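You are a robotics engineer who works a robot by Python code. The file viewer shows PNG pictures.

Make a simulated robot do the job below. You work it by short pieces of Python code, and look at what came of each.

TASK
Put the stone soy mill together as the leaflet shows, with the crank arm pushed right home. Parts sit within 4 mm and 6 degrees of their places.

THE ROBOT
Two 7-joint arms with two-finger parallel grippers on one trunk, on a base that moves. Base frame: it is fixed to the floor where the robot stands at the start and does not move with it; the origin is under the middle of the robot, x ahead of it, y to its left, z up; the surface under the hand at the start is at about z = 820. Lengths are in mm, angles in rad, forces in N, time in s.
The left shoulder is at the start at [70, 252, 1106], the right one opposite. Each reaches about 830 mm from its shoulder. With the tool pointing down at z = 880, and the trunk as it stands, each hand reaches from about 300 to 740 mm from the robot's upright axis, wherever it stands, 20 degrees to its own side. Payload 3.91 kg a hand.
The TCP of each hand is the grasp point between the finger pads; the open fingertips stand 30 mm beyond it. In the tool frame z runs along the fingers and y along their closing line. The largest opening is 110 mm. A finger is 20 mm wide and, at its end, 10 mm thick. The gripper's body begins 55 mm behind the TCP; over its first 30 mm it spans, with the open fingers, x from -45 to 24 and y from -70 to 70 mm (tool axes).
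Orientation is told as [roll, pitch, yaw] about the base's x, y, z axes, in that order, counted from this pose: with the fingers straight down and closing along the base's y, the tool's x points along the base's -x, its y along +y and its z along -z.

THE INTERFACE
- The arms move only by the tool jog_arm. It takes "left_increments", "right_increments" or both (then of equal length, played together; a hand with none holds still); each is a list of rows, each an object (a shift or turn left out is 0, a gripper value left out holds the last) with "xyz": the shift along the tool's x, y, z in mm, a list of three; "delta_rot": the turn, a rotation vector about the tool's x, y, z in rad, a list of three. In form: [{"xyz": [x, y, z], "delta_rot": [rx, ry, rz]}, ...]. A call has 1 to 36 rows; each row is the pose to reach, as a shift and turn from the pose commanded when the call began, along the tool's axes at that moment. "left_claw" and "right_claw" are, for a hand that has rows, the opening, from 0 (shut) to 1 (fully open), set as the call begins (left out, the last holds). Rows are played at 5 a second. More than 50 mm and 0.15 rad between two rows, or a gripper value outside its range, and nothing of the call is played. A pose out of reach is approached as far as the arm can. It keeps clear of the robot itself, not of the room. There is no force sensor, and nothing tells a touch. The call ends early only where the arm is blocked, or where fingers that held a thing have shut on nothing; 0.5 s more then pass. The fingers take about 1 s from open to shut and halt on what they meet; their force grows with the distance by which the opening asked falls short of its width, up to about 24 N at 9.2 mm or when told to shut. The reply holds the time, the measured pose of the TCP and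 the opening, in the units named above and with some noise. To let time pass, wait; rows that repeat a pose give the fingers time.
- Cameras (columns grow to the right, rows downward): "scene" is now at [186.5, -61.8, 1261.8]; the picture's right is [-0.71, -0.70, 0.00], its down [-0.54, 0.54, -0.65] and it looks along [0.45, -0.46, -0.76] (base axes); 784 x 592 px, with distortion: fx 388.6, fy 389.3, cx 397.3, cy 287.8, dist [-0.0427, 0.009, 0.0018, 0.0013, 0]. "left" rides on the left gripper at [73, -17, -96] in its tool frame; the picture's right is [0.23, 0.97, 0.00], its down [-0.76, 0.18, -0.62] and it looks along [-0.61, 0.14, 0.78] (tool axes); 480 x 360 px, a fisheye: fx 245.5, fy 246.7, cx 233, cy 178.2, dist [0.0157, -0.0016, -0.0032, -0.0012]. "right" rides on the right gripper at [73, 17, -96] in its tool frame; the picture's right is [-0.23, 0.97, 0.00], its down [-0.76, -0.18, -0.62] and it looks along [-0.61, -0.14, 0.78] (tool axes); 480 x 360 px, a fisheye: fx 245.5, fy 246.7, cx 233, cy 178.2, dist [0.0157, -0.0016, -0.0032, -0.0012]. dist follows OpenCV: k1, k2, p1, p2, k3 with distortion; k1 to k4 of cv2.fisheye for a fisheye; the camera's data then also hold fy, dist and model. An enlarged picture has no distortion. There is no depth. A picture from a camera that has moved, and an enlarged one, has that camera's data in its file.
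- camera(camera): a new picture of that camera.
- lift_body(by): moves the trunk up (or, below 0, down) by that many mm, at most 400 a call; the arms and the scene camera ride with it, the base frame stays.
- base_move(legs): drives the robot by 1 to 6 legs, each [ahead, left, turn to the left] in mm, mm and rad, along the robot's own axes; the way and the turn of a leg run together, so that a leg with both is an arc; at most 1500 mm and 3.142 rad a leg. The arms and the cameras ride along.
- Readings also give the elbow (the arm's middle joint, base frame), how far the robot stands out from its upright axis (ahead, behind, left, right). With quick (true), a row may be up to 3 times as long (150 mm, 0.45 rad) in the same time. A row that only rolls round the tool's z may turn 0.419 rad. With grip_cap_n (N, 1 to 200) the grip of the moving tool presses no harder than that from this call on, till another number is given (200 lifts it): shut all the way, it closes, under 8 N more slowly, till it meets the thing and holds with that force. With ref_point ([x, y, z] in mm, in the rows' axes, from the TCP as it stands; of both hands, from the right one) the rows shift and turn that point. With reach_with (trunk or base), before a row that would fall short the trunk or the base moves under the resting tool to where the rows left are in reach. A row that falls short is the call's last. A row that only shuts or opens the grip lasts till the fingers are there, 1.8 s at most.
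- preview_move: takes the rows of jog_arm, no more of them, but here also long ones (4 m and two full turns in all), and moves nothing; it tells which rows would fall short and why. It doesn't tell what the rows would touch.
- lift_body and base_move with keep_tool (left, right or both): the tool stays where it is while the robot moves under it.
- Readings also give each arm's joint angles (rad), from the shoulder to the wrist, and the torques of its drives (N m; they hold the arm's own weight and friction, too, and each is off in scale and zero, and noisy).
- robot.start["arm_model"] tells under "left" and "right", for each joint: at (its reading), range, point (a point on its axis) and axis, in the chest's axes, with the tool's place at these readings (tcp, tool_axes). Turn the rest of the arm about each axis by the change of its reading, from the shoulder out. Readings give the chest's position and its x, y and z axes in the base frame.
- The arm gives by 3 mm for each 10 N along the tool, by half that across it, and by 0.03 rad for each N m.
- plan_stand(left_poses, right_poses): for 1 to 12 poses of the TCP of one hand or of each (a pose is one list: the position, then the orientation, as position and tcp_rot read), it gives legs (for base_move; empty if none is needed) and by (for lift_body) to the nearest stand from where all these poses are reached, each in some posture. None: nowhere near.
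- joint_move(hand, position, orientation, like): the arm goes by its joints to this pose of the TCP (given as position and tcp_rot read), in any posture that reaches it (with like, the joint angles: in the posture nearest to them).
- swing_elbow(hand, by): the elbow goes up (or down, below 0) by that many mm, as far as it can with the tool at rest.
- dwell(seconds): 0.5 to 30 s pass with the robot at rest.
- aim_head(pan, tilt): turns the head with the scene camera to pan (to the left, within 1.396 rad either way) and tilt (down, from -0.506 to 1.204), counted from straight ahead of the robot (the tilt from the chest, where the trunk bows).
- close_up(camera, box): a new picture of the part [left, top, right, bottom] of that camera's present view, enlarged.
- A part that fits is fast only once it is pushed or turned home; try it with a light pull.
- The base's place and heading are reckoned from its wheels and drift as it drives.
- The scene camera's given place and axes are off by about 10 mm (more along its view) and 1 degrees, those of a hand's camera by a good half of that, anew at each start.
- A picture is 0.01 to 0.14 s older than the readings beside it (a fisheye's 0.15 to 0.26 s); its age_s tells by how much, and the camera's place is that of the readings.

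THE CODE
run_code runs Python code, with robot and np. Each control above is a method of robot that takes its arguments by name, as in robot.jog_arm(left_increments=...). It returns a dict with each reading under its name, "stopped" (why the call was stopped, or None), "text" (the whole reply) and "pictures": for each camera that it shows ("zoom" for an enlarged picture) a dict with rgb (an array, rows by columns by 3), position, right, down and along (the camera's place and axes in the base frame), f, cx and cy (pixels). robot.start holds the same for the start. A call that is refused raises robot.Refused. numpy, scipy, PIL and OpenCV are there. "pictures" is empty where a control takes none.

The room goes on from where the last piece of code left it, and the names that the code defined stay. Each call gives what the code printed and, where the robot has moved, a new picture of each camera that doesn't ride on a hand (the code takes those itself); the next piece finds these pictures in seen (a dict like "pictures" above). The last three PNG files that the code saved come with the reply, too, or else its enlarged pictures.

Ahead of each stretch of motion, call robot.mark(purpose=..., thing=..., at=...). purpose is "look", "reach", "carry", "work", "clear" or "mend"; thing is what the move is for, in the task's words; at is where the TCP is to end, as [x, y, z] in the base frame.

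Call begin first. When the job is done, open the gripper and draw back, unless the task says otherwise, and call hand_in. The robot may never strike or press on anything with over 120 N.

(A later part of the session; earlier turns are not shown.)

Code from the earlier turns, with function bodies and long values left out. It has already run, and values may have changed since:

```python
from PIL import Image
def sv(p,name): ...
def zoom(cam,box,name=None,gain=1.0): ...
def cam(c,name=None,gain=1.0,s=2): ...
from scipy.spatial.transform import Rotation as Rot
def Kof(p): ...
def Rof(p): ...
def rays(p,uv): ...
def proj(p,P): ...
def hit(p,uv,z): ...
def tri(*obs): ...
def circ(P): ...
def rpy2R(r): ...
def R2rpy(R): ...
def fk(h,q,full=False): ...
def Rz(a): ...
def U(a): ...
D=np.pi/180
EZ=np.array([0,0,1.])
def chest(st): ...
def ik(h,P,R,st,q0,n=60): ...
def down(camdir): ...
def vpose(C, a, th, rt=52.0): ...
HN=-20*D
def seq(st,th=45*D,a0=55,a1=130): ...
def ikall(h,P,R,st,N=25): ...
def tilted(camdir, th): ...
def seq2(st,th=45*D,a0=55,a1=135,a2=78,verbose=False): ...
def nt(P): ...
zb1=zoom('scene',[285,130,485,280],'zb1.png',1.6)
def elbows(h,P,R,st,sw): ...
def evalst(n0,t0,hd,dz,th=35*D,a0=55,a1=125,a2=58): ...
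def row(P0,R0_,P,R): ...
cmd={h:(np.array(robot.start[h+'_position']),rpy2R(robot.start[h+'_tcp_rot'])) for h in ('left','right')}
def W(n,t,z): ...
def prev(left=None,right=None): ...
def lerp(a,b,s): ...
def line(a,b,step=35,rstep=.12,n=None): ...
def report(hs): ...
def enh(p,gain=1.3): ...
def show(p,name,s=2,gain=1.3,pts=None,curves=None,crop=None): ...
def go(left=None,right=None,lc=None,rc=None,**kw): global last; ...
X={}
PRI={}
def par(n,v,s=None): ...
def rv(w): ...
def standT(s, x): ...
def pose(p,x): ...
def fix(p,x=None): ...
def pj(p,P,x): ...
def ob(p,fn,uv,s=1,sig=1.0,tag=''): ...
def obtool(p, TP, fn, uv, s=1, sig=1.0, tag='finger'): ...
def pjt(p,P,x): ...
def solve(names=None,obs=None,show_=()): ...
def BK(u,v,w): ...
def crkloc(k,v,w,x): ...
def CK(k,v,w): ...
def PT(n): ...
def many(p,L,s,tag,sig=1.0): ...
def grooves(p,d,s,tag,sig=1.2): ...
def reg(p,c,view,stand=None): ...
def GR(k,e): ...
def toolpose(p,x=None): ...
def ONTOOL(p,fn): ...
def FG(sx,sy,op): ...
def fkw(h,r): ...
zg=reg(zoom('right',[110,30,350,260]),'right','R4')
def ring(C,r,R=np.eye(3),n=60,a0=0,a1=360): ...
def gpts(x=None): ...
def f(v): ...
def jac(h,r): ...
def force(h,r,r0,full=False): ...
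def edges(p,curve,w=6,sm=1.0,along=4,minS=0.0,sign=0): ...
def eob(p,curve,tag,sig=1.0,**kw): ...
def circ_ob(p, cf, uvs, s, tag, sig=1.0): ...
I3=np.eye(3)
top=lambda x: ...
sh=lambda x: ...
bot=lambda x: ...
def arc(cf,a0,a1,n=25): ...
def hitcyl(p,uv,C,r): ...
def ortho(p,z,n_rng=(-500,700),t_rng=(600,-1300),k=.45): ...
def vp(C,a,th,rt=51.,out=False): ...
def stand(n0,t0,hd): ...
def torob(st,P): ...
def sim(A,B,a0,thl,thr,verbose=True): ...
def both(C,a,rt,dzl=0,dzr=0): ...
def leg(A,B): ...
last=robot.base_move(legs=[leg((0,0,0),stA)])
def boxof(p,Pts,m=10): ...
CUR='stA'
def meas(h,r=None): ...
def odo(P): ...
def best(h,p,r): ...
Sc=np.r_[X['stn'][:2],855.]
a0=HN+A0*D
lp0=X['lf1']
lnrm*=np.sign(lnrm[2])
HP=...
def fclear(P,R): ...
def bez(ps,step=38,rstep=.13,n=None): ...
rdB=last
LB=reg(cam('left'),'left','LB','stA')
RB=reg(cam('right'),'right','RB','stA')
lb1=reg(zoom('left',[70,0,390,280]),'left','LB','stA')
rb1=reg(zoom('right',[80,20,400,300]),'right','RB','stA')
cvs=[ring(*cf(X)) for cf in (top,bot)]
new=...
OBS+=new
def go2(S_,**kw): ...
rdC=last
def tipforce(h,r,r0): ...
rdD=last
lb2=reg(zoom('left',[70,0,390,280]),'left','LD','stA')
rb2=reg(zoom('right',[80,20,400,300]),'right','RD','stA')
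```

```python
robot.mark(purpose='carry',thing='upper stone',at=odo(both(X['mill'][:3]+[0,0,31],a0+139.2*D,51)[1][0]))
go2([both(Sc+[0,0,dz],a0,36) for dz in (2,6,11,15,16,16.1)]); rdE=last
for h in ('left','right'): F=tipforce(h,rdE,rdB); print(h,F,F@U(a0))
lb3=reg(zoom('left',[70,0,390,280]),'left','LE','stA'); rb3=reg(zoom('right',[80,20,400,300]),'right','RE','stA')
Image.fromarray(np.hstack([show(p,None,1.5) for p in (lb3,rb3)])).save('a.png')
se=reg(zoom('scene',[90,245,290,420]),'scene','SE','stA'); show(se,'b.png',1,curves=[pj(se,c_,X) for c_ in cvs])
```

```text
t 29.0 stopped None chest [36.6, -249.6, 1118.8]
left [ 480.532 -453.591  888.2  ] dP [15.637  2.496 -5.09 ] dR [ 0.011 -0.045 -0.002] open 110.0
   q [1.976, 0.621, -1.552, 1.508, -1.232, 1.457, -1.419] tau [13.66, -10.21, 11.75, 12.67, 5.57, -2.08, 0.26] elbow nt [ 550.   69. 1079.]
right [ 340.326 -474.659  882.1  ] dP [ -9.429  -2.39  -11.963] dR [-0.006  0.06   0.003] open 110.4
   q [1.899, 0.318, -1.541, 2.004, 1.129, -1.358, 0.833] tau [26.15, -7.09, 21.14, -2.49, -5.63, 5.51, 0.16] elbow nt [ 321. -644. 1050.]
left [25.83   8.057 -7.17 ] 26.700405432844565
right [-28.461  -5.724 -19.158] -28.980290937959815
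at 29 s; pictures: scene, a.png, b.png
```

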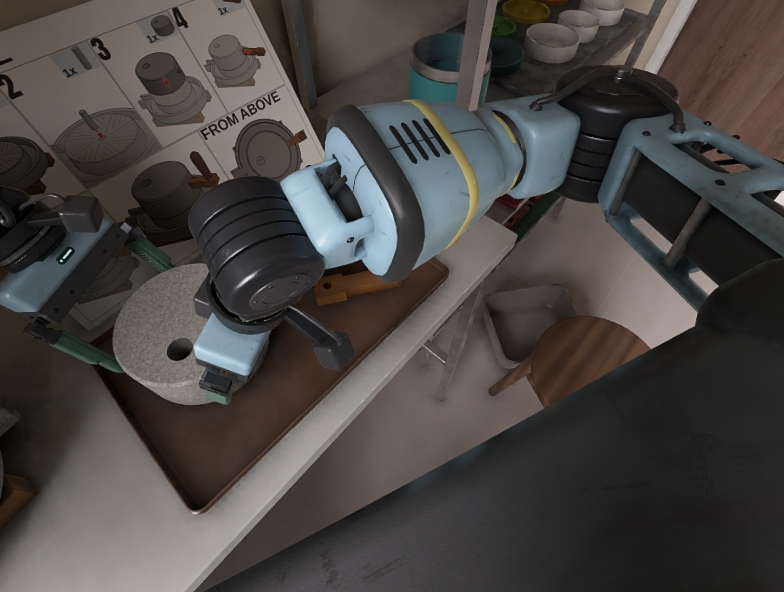

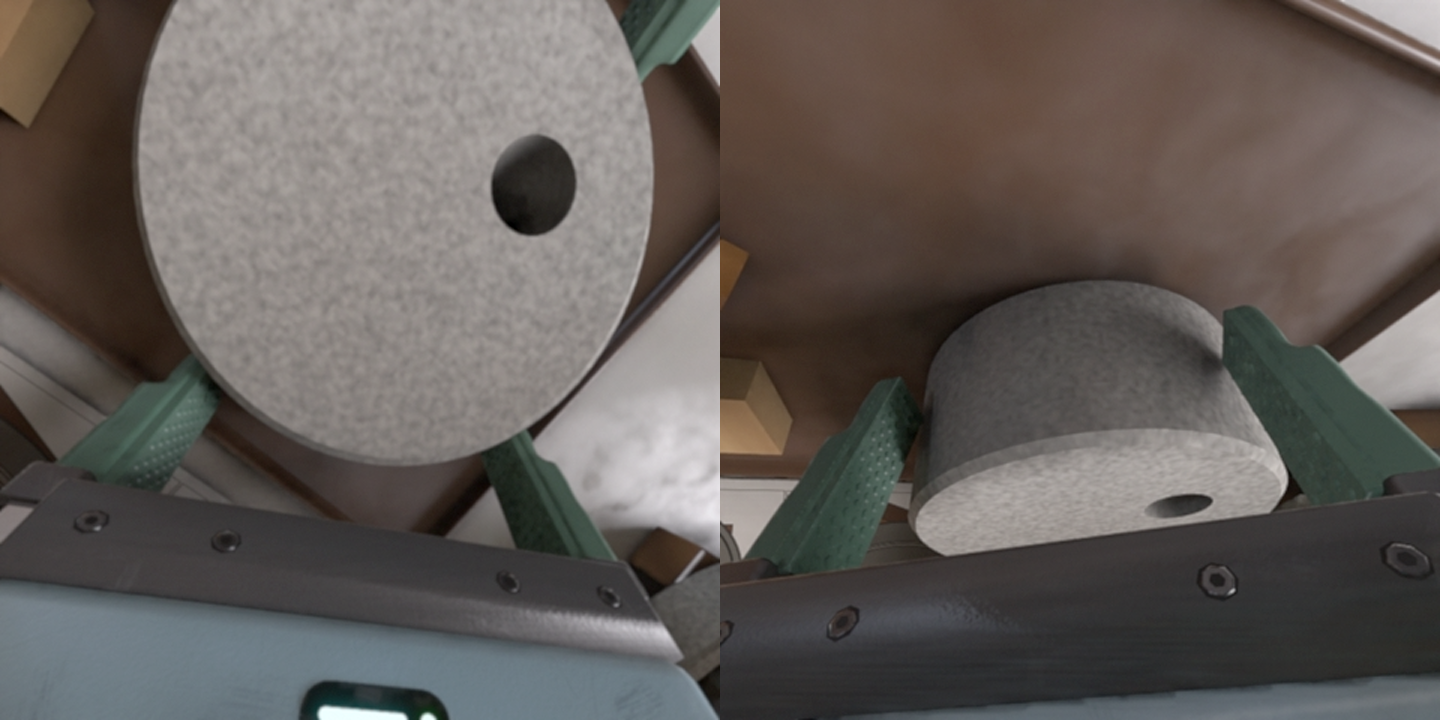

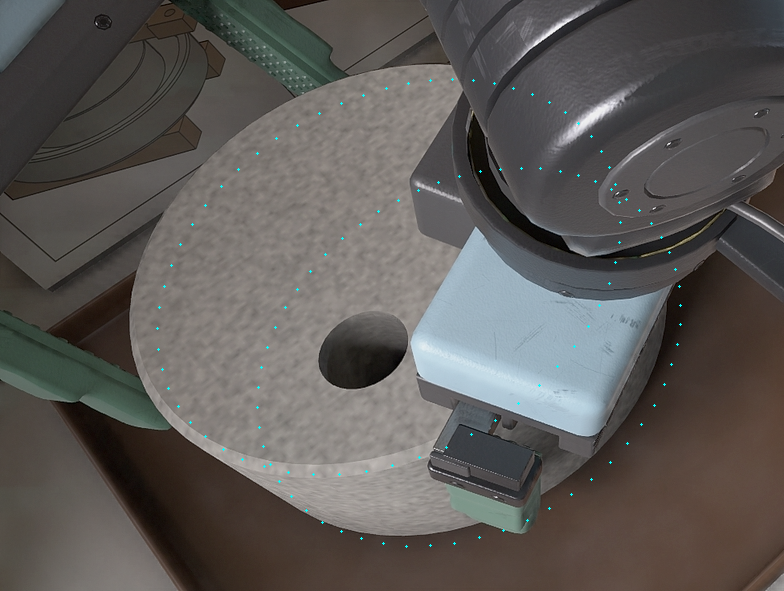

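```python
def curstand(r=None):
    r=r or last; x,y,hd=r['robot x, y, heading']; Rs,ts=standT(CUR,X); p=Rs@[x,y,0]+ts; return (p[0],p[1],hd+X[CUR][2],0)
def fromrob(st,P): return Rz(st[2])@np.array(P)+[st[0],st[1],0]
def sm(u): u=np.clip(u,0,1); return 3*u*u-2*u**3
stA=curstand(); print(nt(np.array(stA[:3])),(stA[2]-HN)/D,torob(stA,Sc))
C1=fromrob(stA,[495,0,Sc[2]+134]); a1=stA[2]+115*D; N=28; S_=[]
for i in range(1,N+1):
    u=i/N; s=sm((u-.12)/.88); C=Sc*(1-s)+C1*s; C[2]=Sc[2]+16.1+(134-16.1)*sm(u/.6)
    S_.append(both(C,a0+(a1-a0)*s,36-1.5*sm(u/.15),0,4*sm(u/.15)))
print([round(float((((P+HP@R.T)-lp0)@lnrm).min())) for (P,R),_ in S_],[round(float((((P+HP@R.T)-lp0)@lnrm).min())) for _,(P,R) in S_][-1])
t_=prev(left=[s[0] for s in S_],right=[s[1] for s in S_]); print(t_)
if t_.startswith('every'):
    go2(S_); rdF=last
    for h in ('left','right'): F=tipforce(h,rdF,rdB); print(h,F,F@U(a1))
    lb4=reg(zoom('left',[70,0,390,280]),'left','LF','stA'); rb4=reg(zoom('right',[80,20,400,300]),'right','RF','stA')
    Image.fromarray(np.hstack([show(p,None,1.5) for p in (lb4,rb4)])).save('a.png')
```

```text
[  65.493 -204.631   -0.724] -21.503802959196996 [476.447  88.373 855.   ]
[56, 58, 61, 65, 69, 73, 78, 83, 89, 95, 100, 106, 112, 118, 124, 129, 132, 134, 136, 139, 141, 144, 147, 149, 151, 152, 153, 153] 151
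every row is in reach
t 34.7 stopped None chest [36.2, -249.8, 1119.0]
left [ 384.774 -477.454 1000.4  ] dP [  6.307  10.577 -10.79 ] dR [ 0.065 -0.015 -0.014] open 110.0
   q [2.311, 0.637, -1.628, 2.023, -1.466, 1.168, 0.257] tau [17.49, -6.21, 18.86, -7.75, -1.46, -13.61, 0.24] elbow nt [ 544.   74. 1172.]
right [ 344.179 -610.879 1009.5  ] dP [ -2.111 -14.243  -6.463] dR [-0.05   0.02  -0.007] open 110.4
   q [2.032, 0.454, -1.265, 1.518, 1.822, -1.621, -0.899] tau [20.44, -18.92, 13.87, 7.96, 6.19, 5.68, 0.38] elbow nt [ 295. -687. 1104.]
left [15.774 61.018 -4.582] 62.98542972758762
right [-10.437 -33.331 -14.954] -34.92275260353585
at 35 s; pictures: scene, a.png
```

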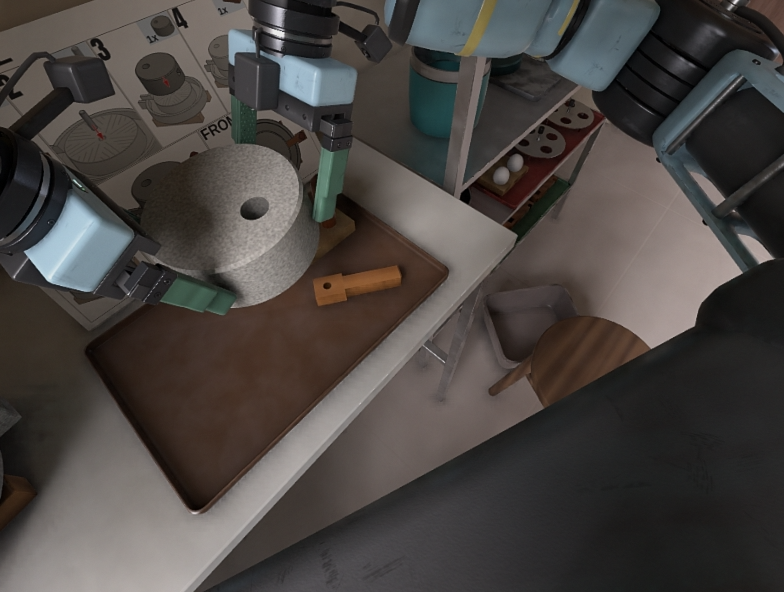

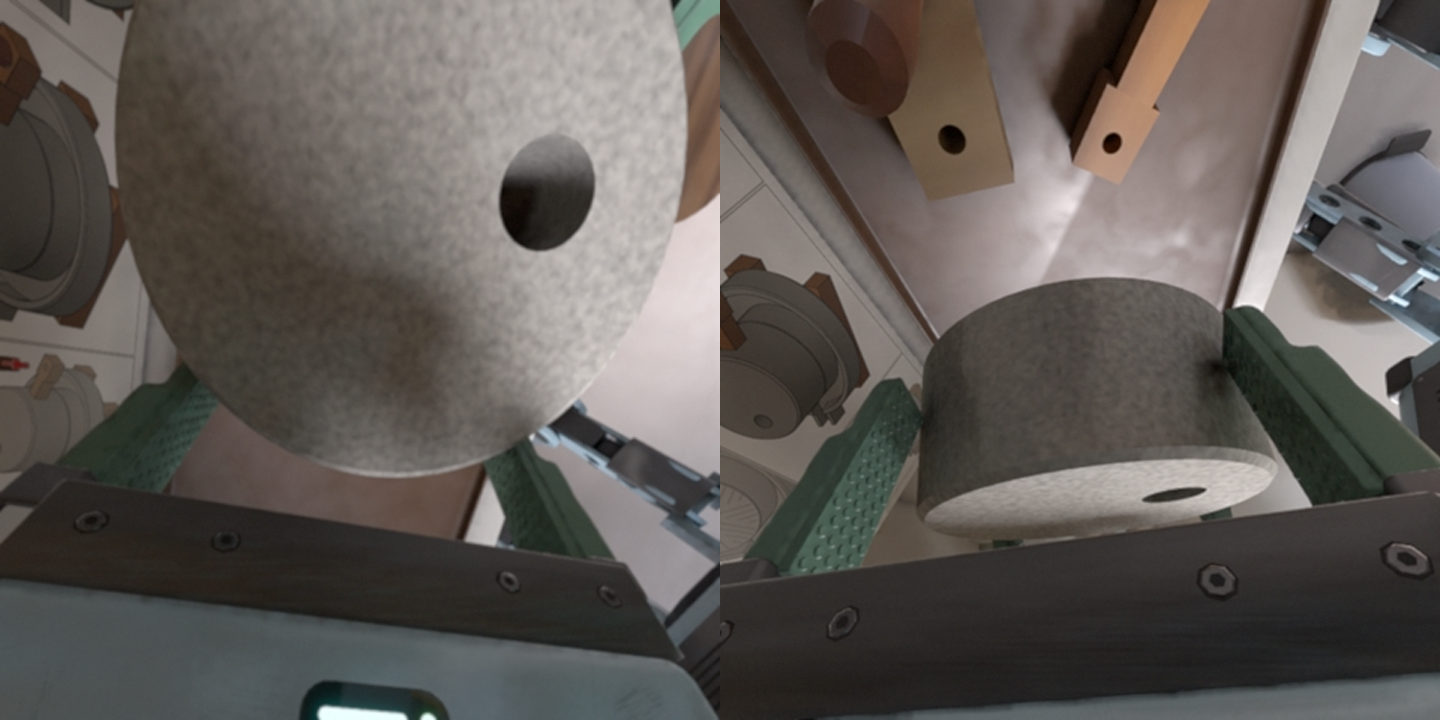

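```python
def limit_in():  # how far the right hand could go along its tool x before falling short: a marker of the commanded pose
    lo,hi_=0,260
    for i in range(8):
        m=(lo+hi_)/2
        if robot.preview_move(right_increments=[{'xyz':[m*.9,-m,0]}])['text'].startswith('every'): lo=m
        else: hi_=m
    return lo
print('marker',limit_in())
stA=curstand(); stB=stand(115,-215,34)
cmd_rob={h:(torob(stA,cmd[h][0]),Rz(-stA[2])@cmd[h][1]) for h in cmd}; C1r=torob(stA,C1); a1r=a1-stA[2]
print(leg(stA,stB))
last=robot.base_move(legs=[leg(stA,stB)]); print(last['text']); rdG=last
print('marker',limit_in())
par('stB',[0,0,0],[15,15,.04]); CUR='stB'
SG=reg(cam('scene'),'scene','SG','stB')
lb5=reg(zoom('left',[70,0,390,280]),'left','LG','stB'); rb5=reg(zoom('right',[80,20,400,300]),'right','RG','stB')
show(lb5,'a.png'); show(rb5,'b.png',2,1.6)
```

```text
marker 124.921875
[50.01716740269773, -16.326882598399397, 0.9687241090161596]
t: 47.1
left_position: [480.6, -75.7, 999.9]
left_tcp_rot: [0.005, 0.403, 2.23]
left_opening: 110.0
left_joint angles: [2.311, 0.637, -1.628, 2.021, -1.464, 1.169, 0.257]
left_joint torques: [17.38, -6.54, 19.0, -7.51, -1.45, -13.63, 0.29]
left_elbow: [282.8, 251.8, 1170.5]
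right_position: [567.4, -186.8, 1010.3]
right_tcp_rot: [0.005, -0.383, 2.229]
right_opening: 110.4
right_joint angles: [2.032, 0.452, -1.265, 1.513, 1.822, -1.625, -0.902]
right_joint torques: [20.45, -19.03, 13.7, 8.26, 6.3, 5.64, 0.37]
right_elbow: [498.1, -519.0, 1107.2]
trunk travel left (down, up): [-373.0, 141.0]
robot x, y, heading: [40.7, -240.1, 0.228]
stands out: [612.0, 299.0, 489.0, 447.0]
chest position: [91.2, -229.6, 1117.7]
chest axes: [[0.8501, 0.1973, -0.4883], [-0.2259, 0.9742, 0.0004], [0.4757, 0.11, 0.8727]]
head pan, tilt: [-0.45, 1.0]
marker 124.921875
at 47 s; pictures: scene, a.png, b.png
```

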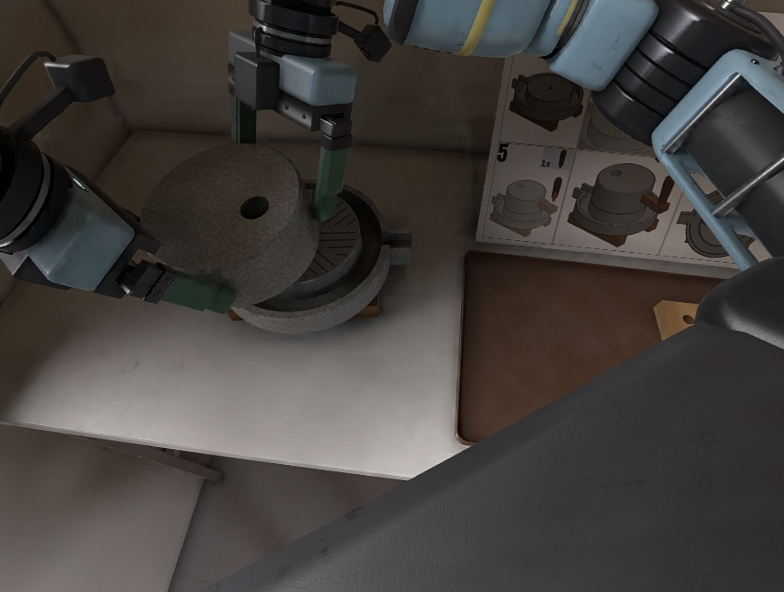

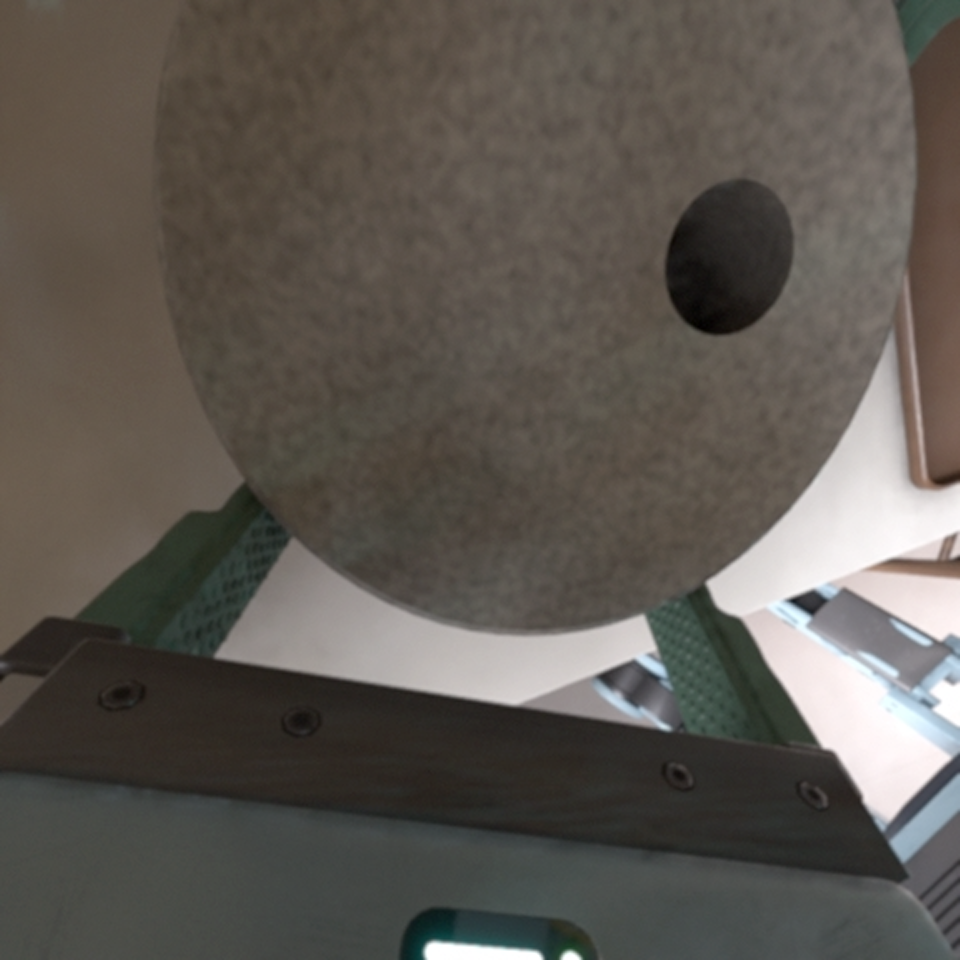

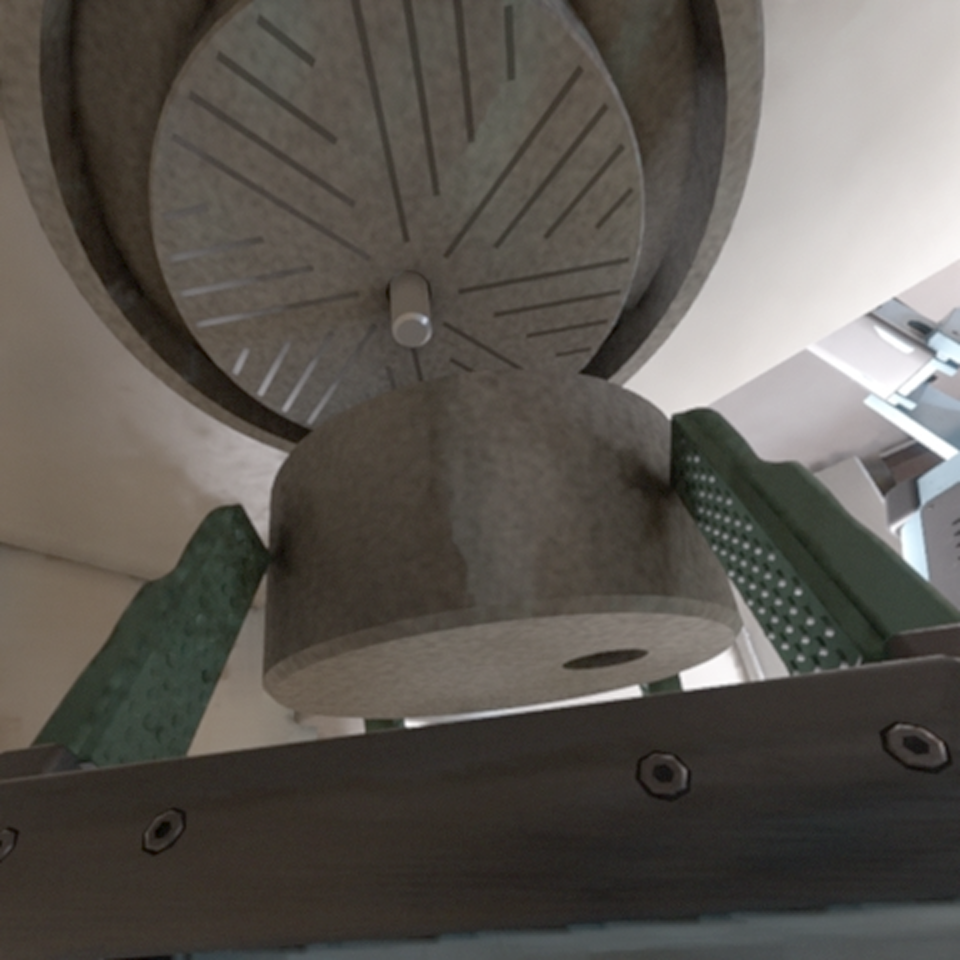

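```python
# mill circles: bed top (radius, chamfer), rim (inner r, outer r, depth below bed), trough floor depth
par('bed',[75,1.2,101,110,14.5,34])
btop=lambda x:(x['mill'][:3],x['bed'][0]-x['bed'][1],I3)
rin=lambda x:(x['mill'][:3]-EZ*x['bed'][4],x['bed'][2],I3)
rout=lambda x:(x['mill'][:3]-EZ*x['bed'][4],x['bed'][3],I3)
bfoot=lambda x:(x['mill'][:3]-EZ*x['bed'][5],x['bed'][0],I3)
bsh=lambda x:(x['mill'][:3]-EZ*x['bed'][1],x['bed'][0],I3)
PRI['bed']=(X['bed'].copy(),np.array([.3,.3,3,3,3,5]))
for w in (6,3):
    new=[eob(p,arc(cf,a_,b_,12),'m',1.0,w=w_ or w)[0] for p,cf,a_,b_,w_ in [(zb1,btop,-70,40,0),(zb1,rin,-80,60,0),(zb1,rin,100,230,0),(zb1,rout,-80,60,0),(zb1,bfoot,120,200,0),(zg,rin,-70,-10,0),(zg,rin,60,130,0),(zg,rout,-70,-10,0),(zg,rout,60,120,0),(zg,btop,-60,-10,0),(zg,btop,70,110,0)]]
    solve(['bed'],new)
grooves(rb5,{1:((406,241),None),0:((446,256),(580,69)),7:((459,292),(629,260)),2:((370,258),(175,136)),3:((359,295),(198,324)),6:((444,324),None)},2,'rb5')
sg1=reg(zoom('scene',[130,130,420,345]),'scene','SG','stB')
solve(['stB','v_RG'],[o for o in OBS if o[0]=='rb5'],show_=('stB','v_RG'))
def SR(x): return rv([x['sp'][3],x['sp'][4],0])
HS=lambda x:x['feed'][2]-x['zt'][0]
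stop_=lambda x:(x['sp'][:3]+SR(x)[:,2]*HS(x),x['stn'][2]-x['stn'][3],SR(x))
ssh=lambda x:(x['sp'][:3]+SR(x)[:,2]*(HS(x)-x['stn'][3]),x['stn'][2],SR(x))
sbot=lambda x:(x['sp'][:3]+SR(x)[:,2]*x['stb'][0],x['stn'][2],SR(x))
sfeed=lambda x:(x['sp'][:3]+SR(x)@(U(x['sp'][5]*D)*36.3+EZ*HS(x)),x['fr'][0],SR(x))
par('fr',12,.5)
def guess_stone():
    (Pl,Rl),(Pr,Rr)=meas('left'),meas('right'); a=Pl+Rl@[10,0,30]; b=Pr+Rr@[-10,0,30]; u=(a-b)/np.linalg.norm(a-b)
    y=Rl[:,1]+Rr[:,1]; z=np.cross(u,y); z*=np.sign(z[2])/np.linalg.norm(z)
    par('sp',np.r_[(a+b)/2-z*30.5,-z[1],z[0],np.arctan2(u[1],u[0])/D+111.7])
guess_stone(); print(X['sp'])
def allcv(p): return [pj(p,ring(*cf(X),90),X) for cf in (stop_,sbot,sfeed,btop,rin)]
show(sg1,'a.png',1.6,1.8,curves=allcv(sg1)); show(rb5,'b.png',2,1.6,curves=allcv(rb5)); show(lb5,'c.png',2,1.6,curves=allcv(lb5))
```

```text
{'m': (122, 0.86)}
bed [ 75.18   1.05 101.81 110.3   15.02  33.83] +- [0.213 0.214 0.078 0.148 0.1   0.332]
{'m': (118, 0.55)}
bed [ 75.18   1.03 101.79 110.25  15.    33.92] +- [0.213 0.214 0.077 0.152 0.1   0.335]
{'rb5': (20, 0.3)}
stB [-2.3751 -1.7299  0.0047] +- [1.217 2.795 0.005]
v_RG [-0.03 -0.36  0.21  0.   -0.   -0.  ] +- [0.797 0.628 0.747 0.001 0.001 0.001]
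[ 524.036 -133.283  950.871   -0.082   -0.058  240.076]
at 47 s; pictures: a.png, b.png, c.png
```

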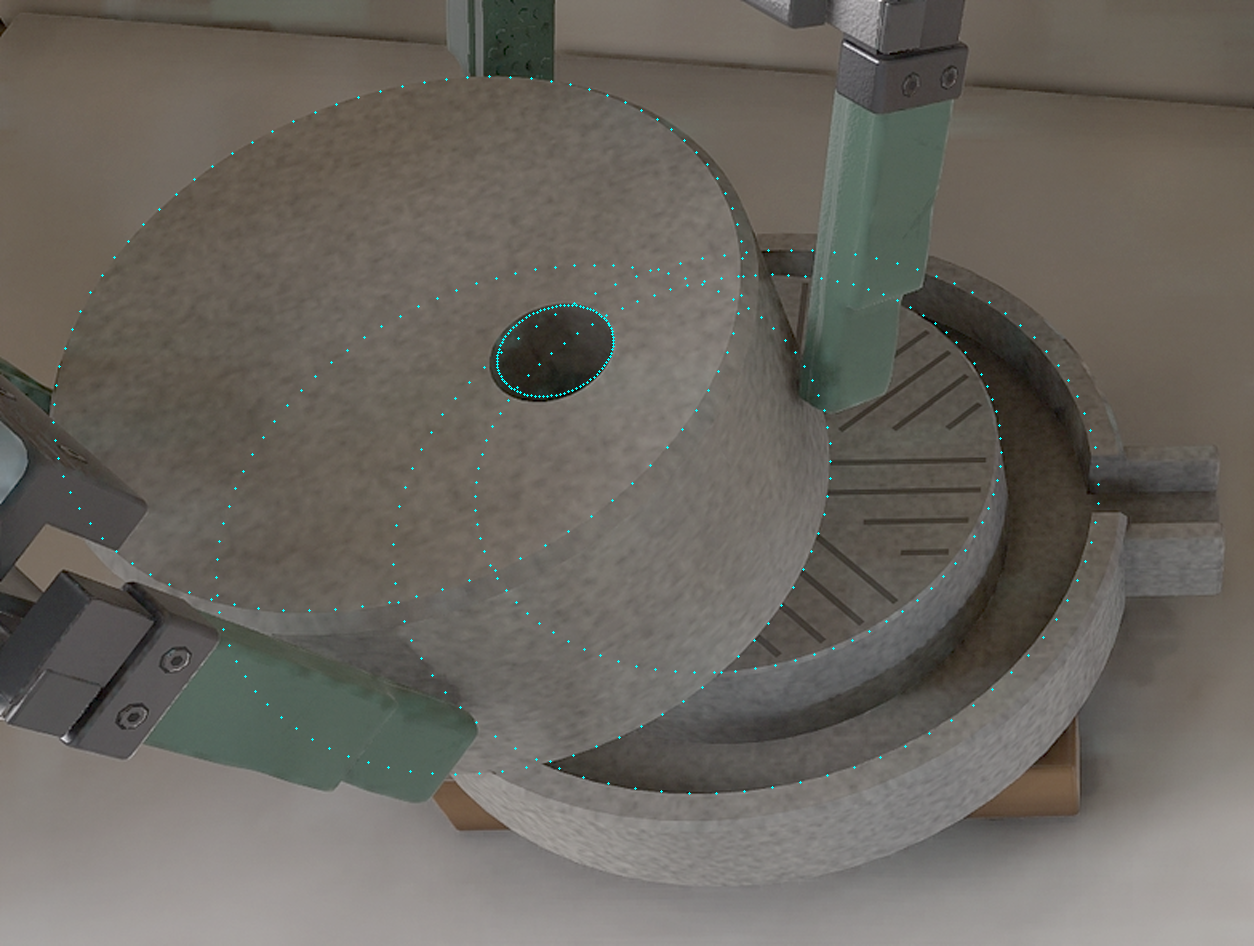

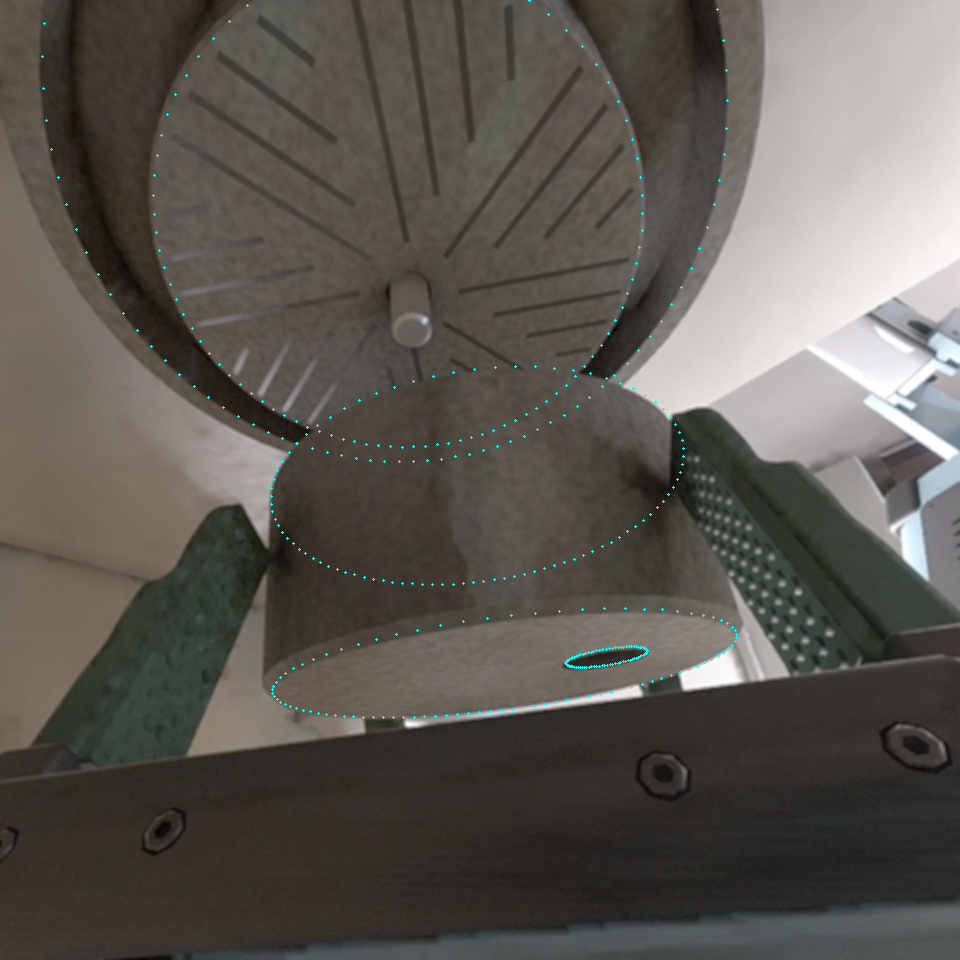

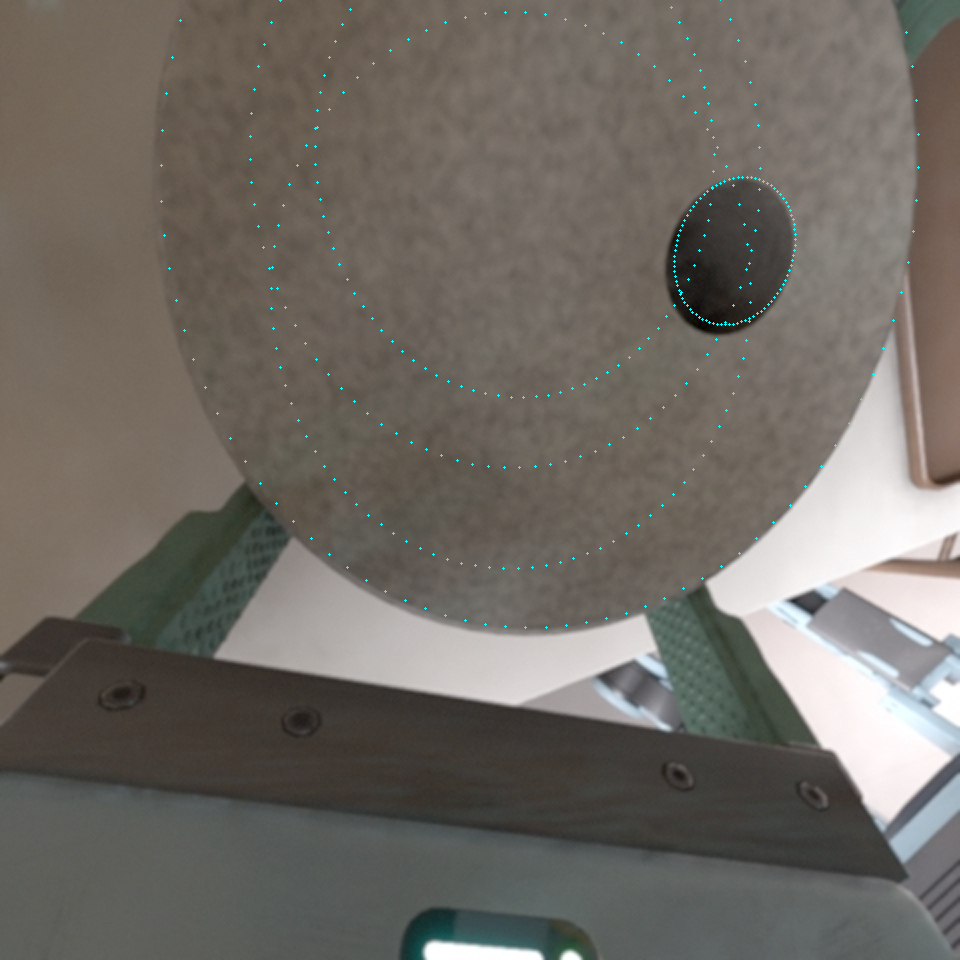

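```python
def fitstone(sp_,rp_,lp_,extra=(),millarcs=None,names=()):
    a=X['sp'][5]-111.7  # direction of the left hand
    A=[(sp_,stop_,-60,80),(sp_,stop_,170,280),(sp_,sbot,190,270),(sp_,sfeed,0,340),
       (rp_,stop_,a+125,a+235),(rp_,sbot,a+125,a+235),(rp_,stop_,a-80,a+60),
       (lp_,sfeed,0,340),(lp_,stop_,a+75,a+125),(lp_,stop_,a-125,a-85),(lp_,ssh,a-35,a+15)]+list(millarcs or [])
    for w in (6,3,2.5):
        new=[eob(p,arc(cf,a_,b_,14),p['_c']+('m' if cf in (btop,rin,rout,bfoot,bsh) else ''),1.0,w=w,along=2 if cf is sfeed else 4)[0] for p,cf,a_,b_ in A]
        solve(['sp','fr',sp_['_v'],rp_['_v'],lp_['_v']]+list(names),new+list(extra),show_=('sp','stB',sp_['_v'],rp_['_v'],lp_['_v']) if w==2.5 else ('none',))
    print('stone - mill',X['sp'][:3]-X['mill'][:3],'tilt',X['sp'][3:5],'yaw err',X['sp'][5]-360-X['mill'][3])
grooves(sg1,{0:(None,(986,460)),1:(None,(928,332)),7:(None,(896,601))},1.6,'sg1')
fitstone(sg1,rb5,lb5,[o for o in OBS if o[0] in('rb5','sg1')],[(sg1,rin,160,240),(sg1,rin,-85,-50),(rb5,rin,-30,60),(rb5,rin,190,240)],['stB'])
stB=curstand(); print(nt(np.array(stB[:3])),(stB[2]-HN)/D)
for h in cmd: cmd[h]=(fromrob(stB,cmd_rob[h][0]),Rz(stB[2])@cmd_rob[h][1])
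Cc=fromrob(stB,C1r); ac=a1r+stB[2]; print(Cc,ac/D); report(['left','right'])
```

```text
{'scene': (56, 0.53), 'right': (39, 1.7), 'left': (48, 1.32), 'scenem': (28, 0.24), 'rightm': (25, 0.25), 'rb5': (20, 0.51), 'sg1': (6, 0.22)}
{'scene': (55, 0.49), 'right': (37, 1.05), 'left': (49, 0.97), 'scenem': (28, 0.25), 'rightm': (25, 0.24), 'rb5': (20, 0.5), 'sg1': (6, 0.2)}
{'scene': (56, 0.44), 'right': (36, 0.86), 'left': (46, 0.83), 'scenem': (28, 0.25), 'rightm': (25, 0.26), 'rb5': (20, 0.47), 'sg1': (6, 0.21)}
sp [ 523.67 -134.14  951.48   -0.09   -0.06  239.18] +- [0.281 0.244 0.205 0.002 0.002 0.305]
v_SG [ 0.04 -0.34 -0.82  0.    0.    0.  ] +- [0.526 0.494 0.429 0.001 0.001 0.001]
v_RG [-0.69 -0.24  0.74  0.    0.   -0.  ] +- [0.498 0.318 0.457 0.001 0.001 0.001]
v_LG [ 0.71 -0.28 -0.22 -0.    0.   -0.  ] +- [0.501 0.48  0.263 0.001 0.001 0.001]
stB [-2.8863 -2.0264  0.0036] +- [0.804 2.035 0.003]
stone - mill [-44.657  45.498  46.117] tilt [-0.086 -0.061] yaw err -19.727452446915166
[ 119.112 -214.154    0.232] 33.27105927870972
[ 520.464 -128.346  989.   ] 128.2710592787097
t 47.1 stopped None chest [91.2, -229.6, 1117.7]
left [477.985 -75.984 999.9  ] dP [ -7.156   7.588 -11.29 ] dR [ 0.051  0.046 -0.007] open 110.0
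   q [2.311, 0.637, -1.628, 2.021, -1.464, 1.169, 0.257] tau [17.38, -6.54, 19.0, -7.51, -1.45, -13.63, 0.29] elbow nt [ 180.  333. 1170.]
right [ 565.187 -186.769 1010.3  ] dP [  9.887 -14.268  -5.663] dR [-0.045 -0.029 -0.004] open 110.4
   q [2.032, 0.452, -1.265, 1.513, 1.822, -1.625, -0.902] tau [20.45, -19.03, 13.7, 8.26, 6.3, 5.64, 0.37] elbow nt [ 646. -317. 1107.]
at 47 s; pictures: none, as the robot has not moved
```

```python
state=np.r_[Cc,ac,34.5,0,4]
def move2(tgt,n,dup=True,fz=None):
    global state
    S_=[]
    for i in range(1,n+1):
        s=sm(i/n); v=state*(1-s)+tgt*s
        if fz: v[2]=state[2]+(tgt[2]-state[2])*fz(i/n)
        S_.append(both(v[:3],*v[3:]))
    if dup: S_.append(S_[-1])
    t_=prev(left=[s[0] for s in S_],right=[s[1] for s in S_]); print(t_); assert t_.startswith('every')
    go2(S_); state=tgt.copy()
    for h in ('left','right'): F=tipforce(h,last,rdB); print(h,F,F@U(state[3]))
move2(state+[46.5,-48.1,-16,19.7*D,1,5,-5],11,dup=False,fz=lambda u:sm((u-.3)/.7)); rdH=last
def look3(v):
    return reg(zoom('scene',[190,105,430,340]),'scene','S'+v,CUR),reg(zoom('right',[80,20,400,300]),'right','R'+v,CUR),reg(zoom('left',[70,0,390,280]),'left','L'+v,CUR)
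def show3(ps):
    show(ps[0],'a.png',1.6,1.8,curves=allcv(ps[0])); show(ps[1],'b.png',2,1.7,curves=allcv(ps[1])); show(ps[2],'c.png',1.5,1.6,curves=allcv(ps[2]))
pH=look3('H'); guess_stone(); print(X['sp']); show3(pH)
```

```text
every row is in reach
t 49.8 stopped None chest [91.1, -229.2, 1117.7]
left [ 506.423 -141.582  991.9  ] dP [-11.345   4.088  -8.29 ] dR [ 0.03   0.055 -0.017] open 110.0
   q [2.325, 0.387, -1.667, 1.918, -1.634, 1.183, 0.77] tau [18.27, -0.8, 16.26, -14.53, -4.13, -8.77, 0.51] elbow nt [ 245.  289. 1183.]
right [ 626.204 -218.848  989.2  ] dP [ 10.711 -12.044  -5.763] dR [-0.032 -0.037 -0.018] open 110.4
   q [2.019, 0.379, -1.267, 1.171, 1.801, -1.794, -1.478] tau [22.31, -16.17, 13.1, 10.9, 8.05, 0.49, 0.14] elbow nt [ 633. -292. 1097.]
left [-42.461  30.642  -1.525] 52.24901788958047
right [ 30.002 -15.947 -20.291] -33.89316088494371
[ 565.556 -180.099  936.298    0.012    0.029  258.92 ]
at 50 s; pictures: scene, a.png, b.png, c.png
```

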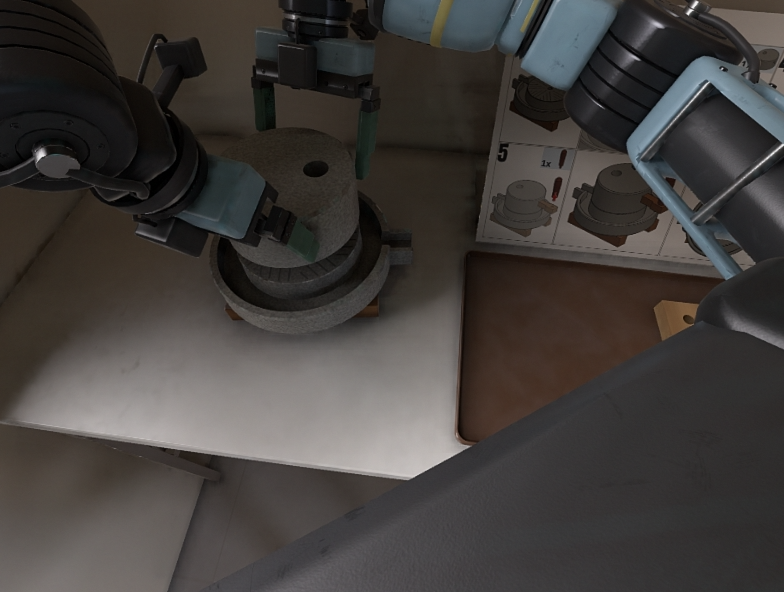

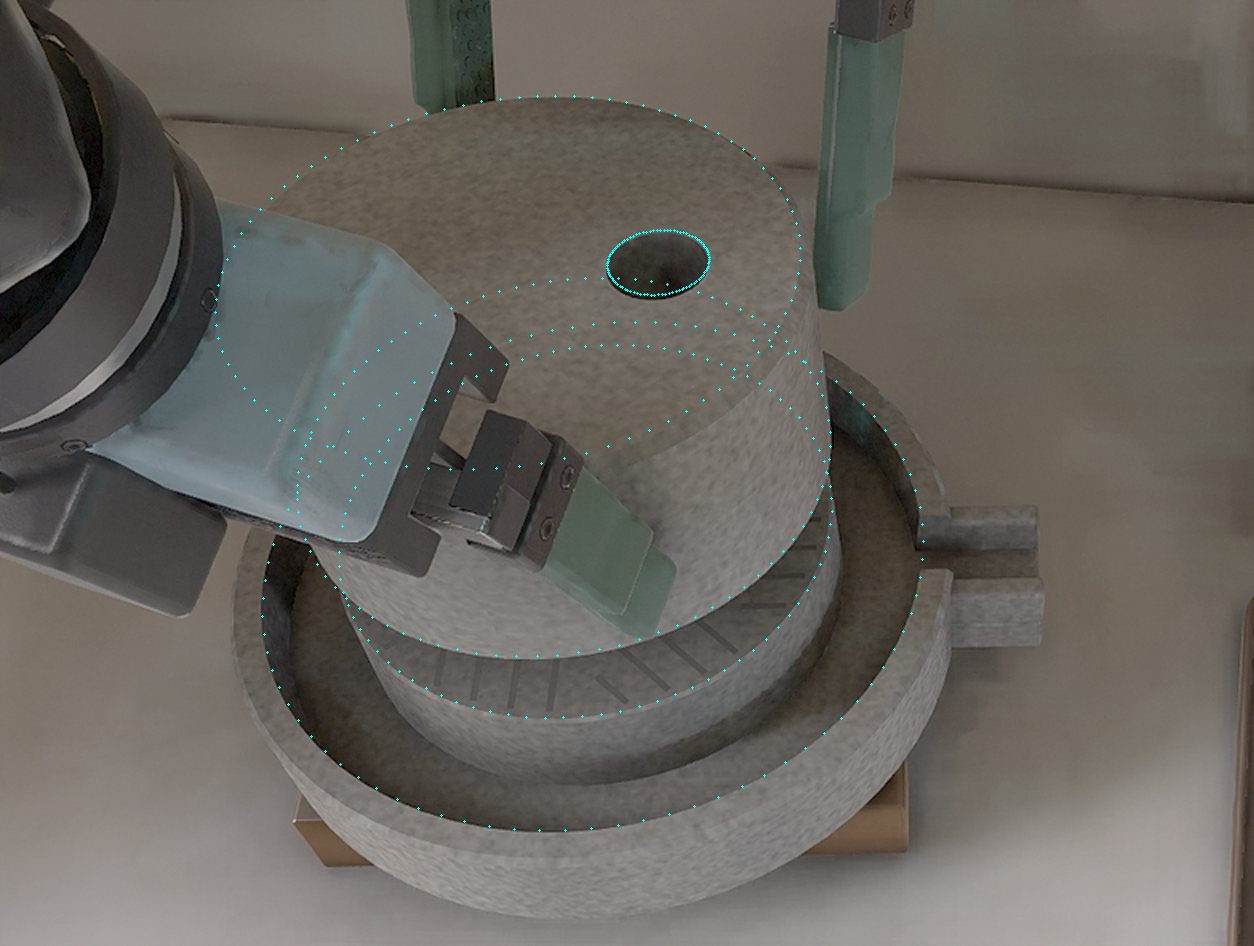

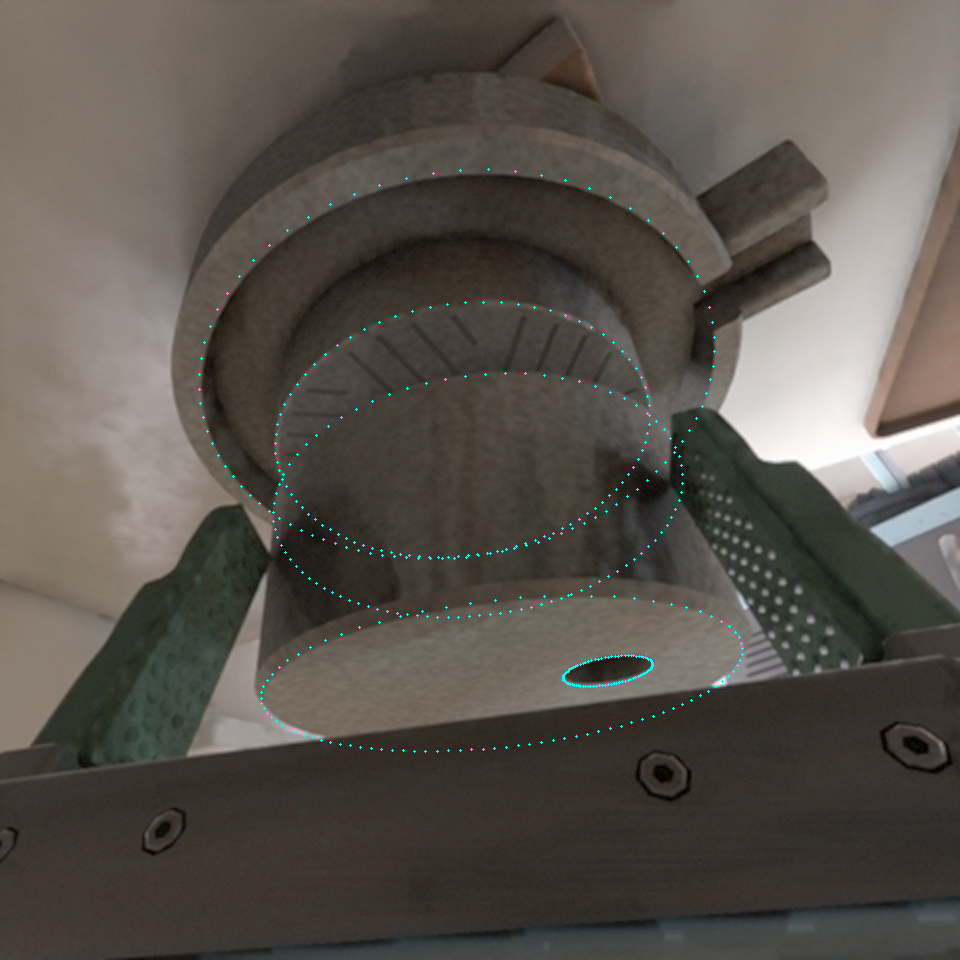

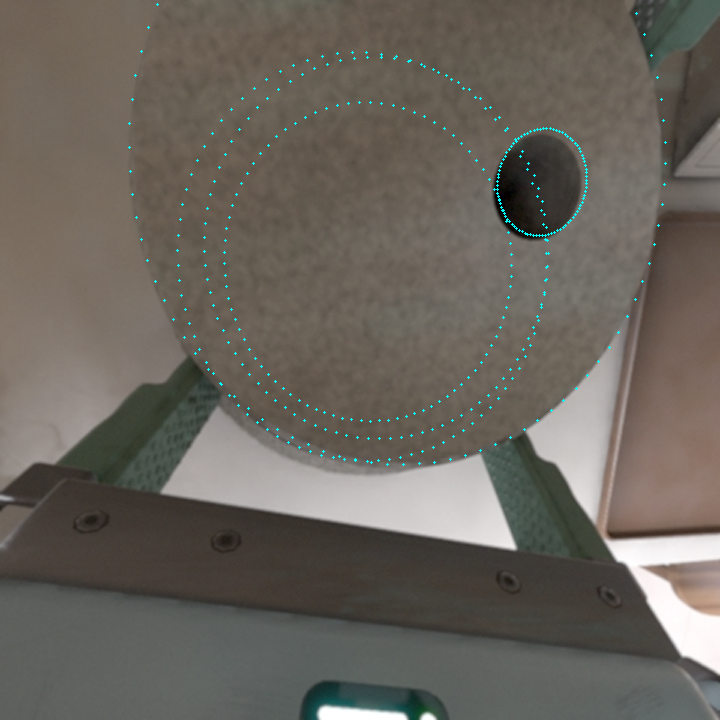

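```python
def fitstone2(ps,ws=(6,3,2.5)):
    sp_,rp_,lp_=ps; a=X['sp'][5]-111.7
    A=[(sp_,stop_,-70,30),(sp_,stop_,205,255),(sp_,sbot,140,195),(sp_,sbot,218,255),(sp_,sfeed,0,340),
       (rp_,stop_,a+125,a+235),(rp_,sbot,a+135,a+225),(rp_,sfeed,0,340),
       (lp_,sfeed,0,340),(lp_,stop_,a+75,a+125),(lp_,stop_,a-125,a-85),
       (sp_,rin,120,240),(sp_,rin,-85,-55),(sp_,btop,135,250),(rp_,rin,-85,50),(rp_,rout,40,75),(rp_,rout,-80,20)]
    for w in ws:
        new=[eob(p,arc(cf,a_,b_,16),p['_c']+('m' if cf in (btop,rin,rout,bfoot,bsh) else ''),1.0,w=w if p is sp_ else min(w,4),along=2 if cf is sfeed else 4)[0] for p,cf,a_,b_ in A]
        solve(['sp',sp_['_v'],rp_['_v'],lp_['_v']],new,show_=('sp',sp_['_v'],rp_['_v'],lp_['_v']) if w==ws[-1] else ('none',))
    print('stone - mill',X['sp'][:3]-X['mill'][:3],'tilt',X['sp'][3:5],'yaw err',X['sp'][5]-360-X['mill'][3])
fitstone2(pH)
```

```text
{'scene': (78, 1.17), 'right': (45, 0.46), 'left': (34, 1.56), 'scenem': (48, 0.57), 'rightm': (40, 1.79)}
{'scene': (75, 0.38), 'right': (46, 0.46), 'left': (39, 0.7), 'scenem': (47, 0.42), 'rightm': (39, 1.0)}
{'scene': (77, 0.37), 'right': (47, 0.45), 'left': (39, 0.62), 'scenem': (46, 0.26), 'rightm': (41, 0.55)}
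sp [ 566.75 -181.22  934.79   -0.      0.01  258.75] +- [0.21  0.172 0.212 0.002 0.002 0.313]
v_SH [ 0.43 -0.19  0.19  0.    0.    0.  ] +- [0.404 0.382 0.382 0.001 0.001 0.001]
v_RH [-0.68 -0.76 -0.71  0.   -0.    0.  ] +- [0.251 0.264 0.237 0.001 0.001 0.001]
v_LH [ 0.84 -1.23  0.17  0.    0.    0.  ] +- [0.233 0.333 0.222 0.001 0.001 0.001]
stone - mill [-1.581 -1.583 29.424] tilt [-0.     0.015] yaw err -0.15959268992095588
at 50 s; pictures: none, as the robot has not moved
```

```python
move2(state+[1.3,1.6,-7,0.15*D,0,-.6,.6],3); rdI=last
sp_prev=X['sp'].copy(); pI=look3('I'); X['sp']=sp_prev+[1.5,1.6,-7,0,-.012,0]
fitstone2(pI)
```

```text
every row is in reach
t 51.1 stopped None chest [91.3, -229.2, 1117.7]
left [ 508.616 -139.674  981.6  ] dP [-10.372   4.525 -10.99 ] dR [ 0.029  0.055 -0.018] open 110.0
   q [2.313, 0.387, -1.677, 1.918, -1.656, 1.175, 0.775] tau [18.28, -0.44, 16.48, -13.46, -4.06, -8.56, 0.58] elbow nt [ 249.  286. 1180.]
right [ 627.197 -216.945  979.6  ] dP [ 10.325 -11.868  -8.963] dR [-0.03  -0.04  -0.017] open 110.4
   q [2.007, 0.374, -1.269, 1.159, 1.791, -1.784, -1.494] tau [22.58, -16.94, 12.38, 9.87, 7.83, 0.27, 0.27] elbow nt [ 634. -289. 1098.]
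left [-41.027  29.788  -1.692] 50.57063321250382
right [ 29.046 -15.296 -19.559] -32.74298320013123
{'scene': (79, 1.35), 'right': (47, 0.69), 'left': (40, 0.68), 'scenem': (48, 0.27), 'rightm': (39, 1.82)}
{'scene': (76, 0.45), 'right': (46, 0.54), 'left': (41, 0.68), 'scenem': (48, 0.23), 'rightm': (36, 0.58)}
{'scene': (76, 0.37), 'right': (45, 0.42), 'left': (42, 0.67), 'scenem': (48, 0.27), 'rightm': (37, 0.44)}
sp [ 568.93 -180.01  927.26   -0.      0.    259.02] +- [0.212 0.175 0.211 0.002 0.002 0.306]
v_SI [ 0.51 -0.21 -0.15  0.    0.    0.  ] +- [0.405 0.383 0.385 0.001 0.001 0.001]
v_RI [ 0.98 -1.11 -0.01  0.    0.    0.  ] +- [0.249 0.261 0.243 0.001 0.001 0.001]
v_LI [-0.12 -1.05 -0.12  0.   -0.    0.  ] +- [0.232 0.324 0.217 0.001 0.001 0.001]
stone - mill [ 0.605 -0.38  21.895] tilt [-0.003  0.004] yaw err 0.11678904371352417
at 51 s; pictures: scene, 161_zoom.png, 162_zoom.png, 163_zoom.png
```

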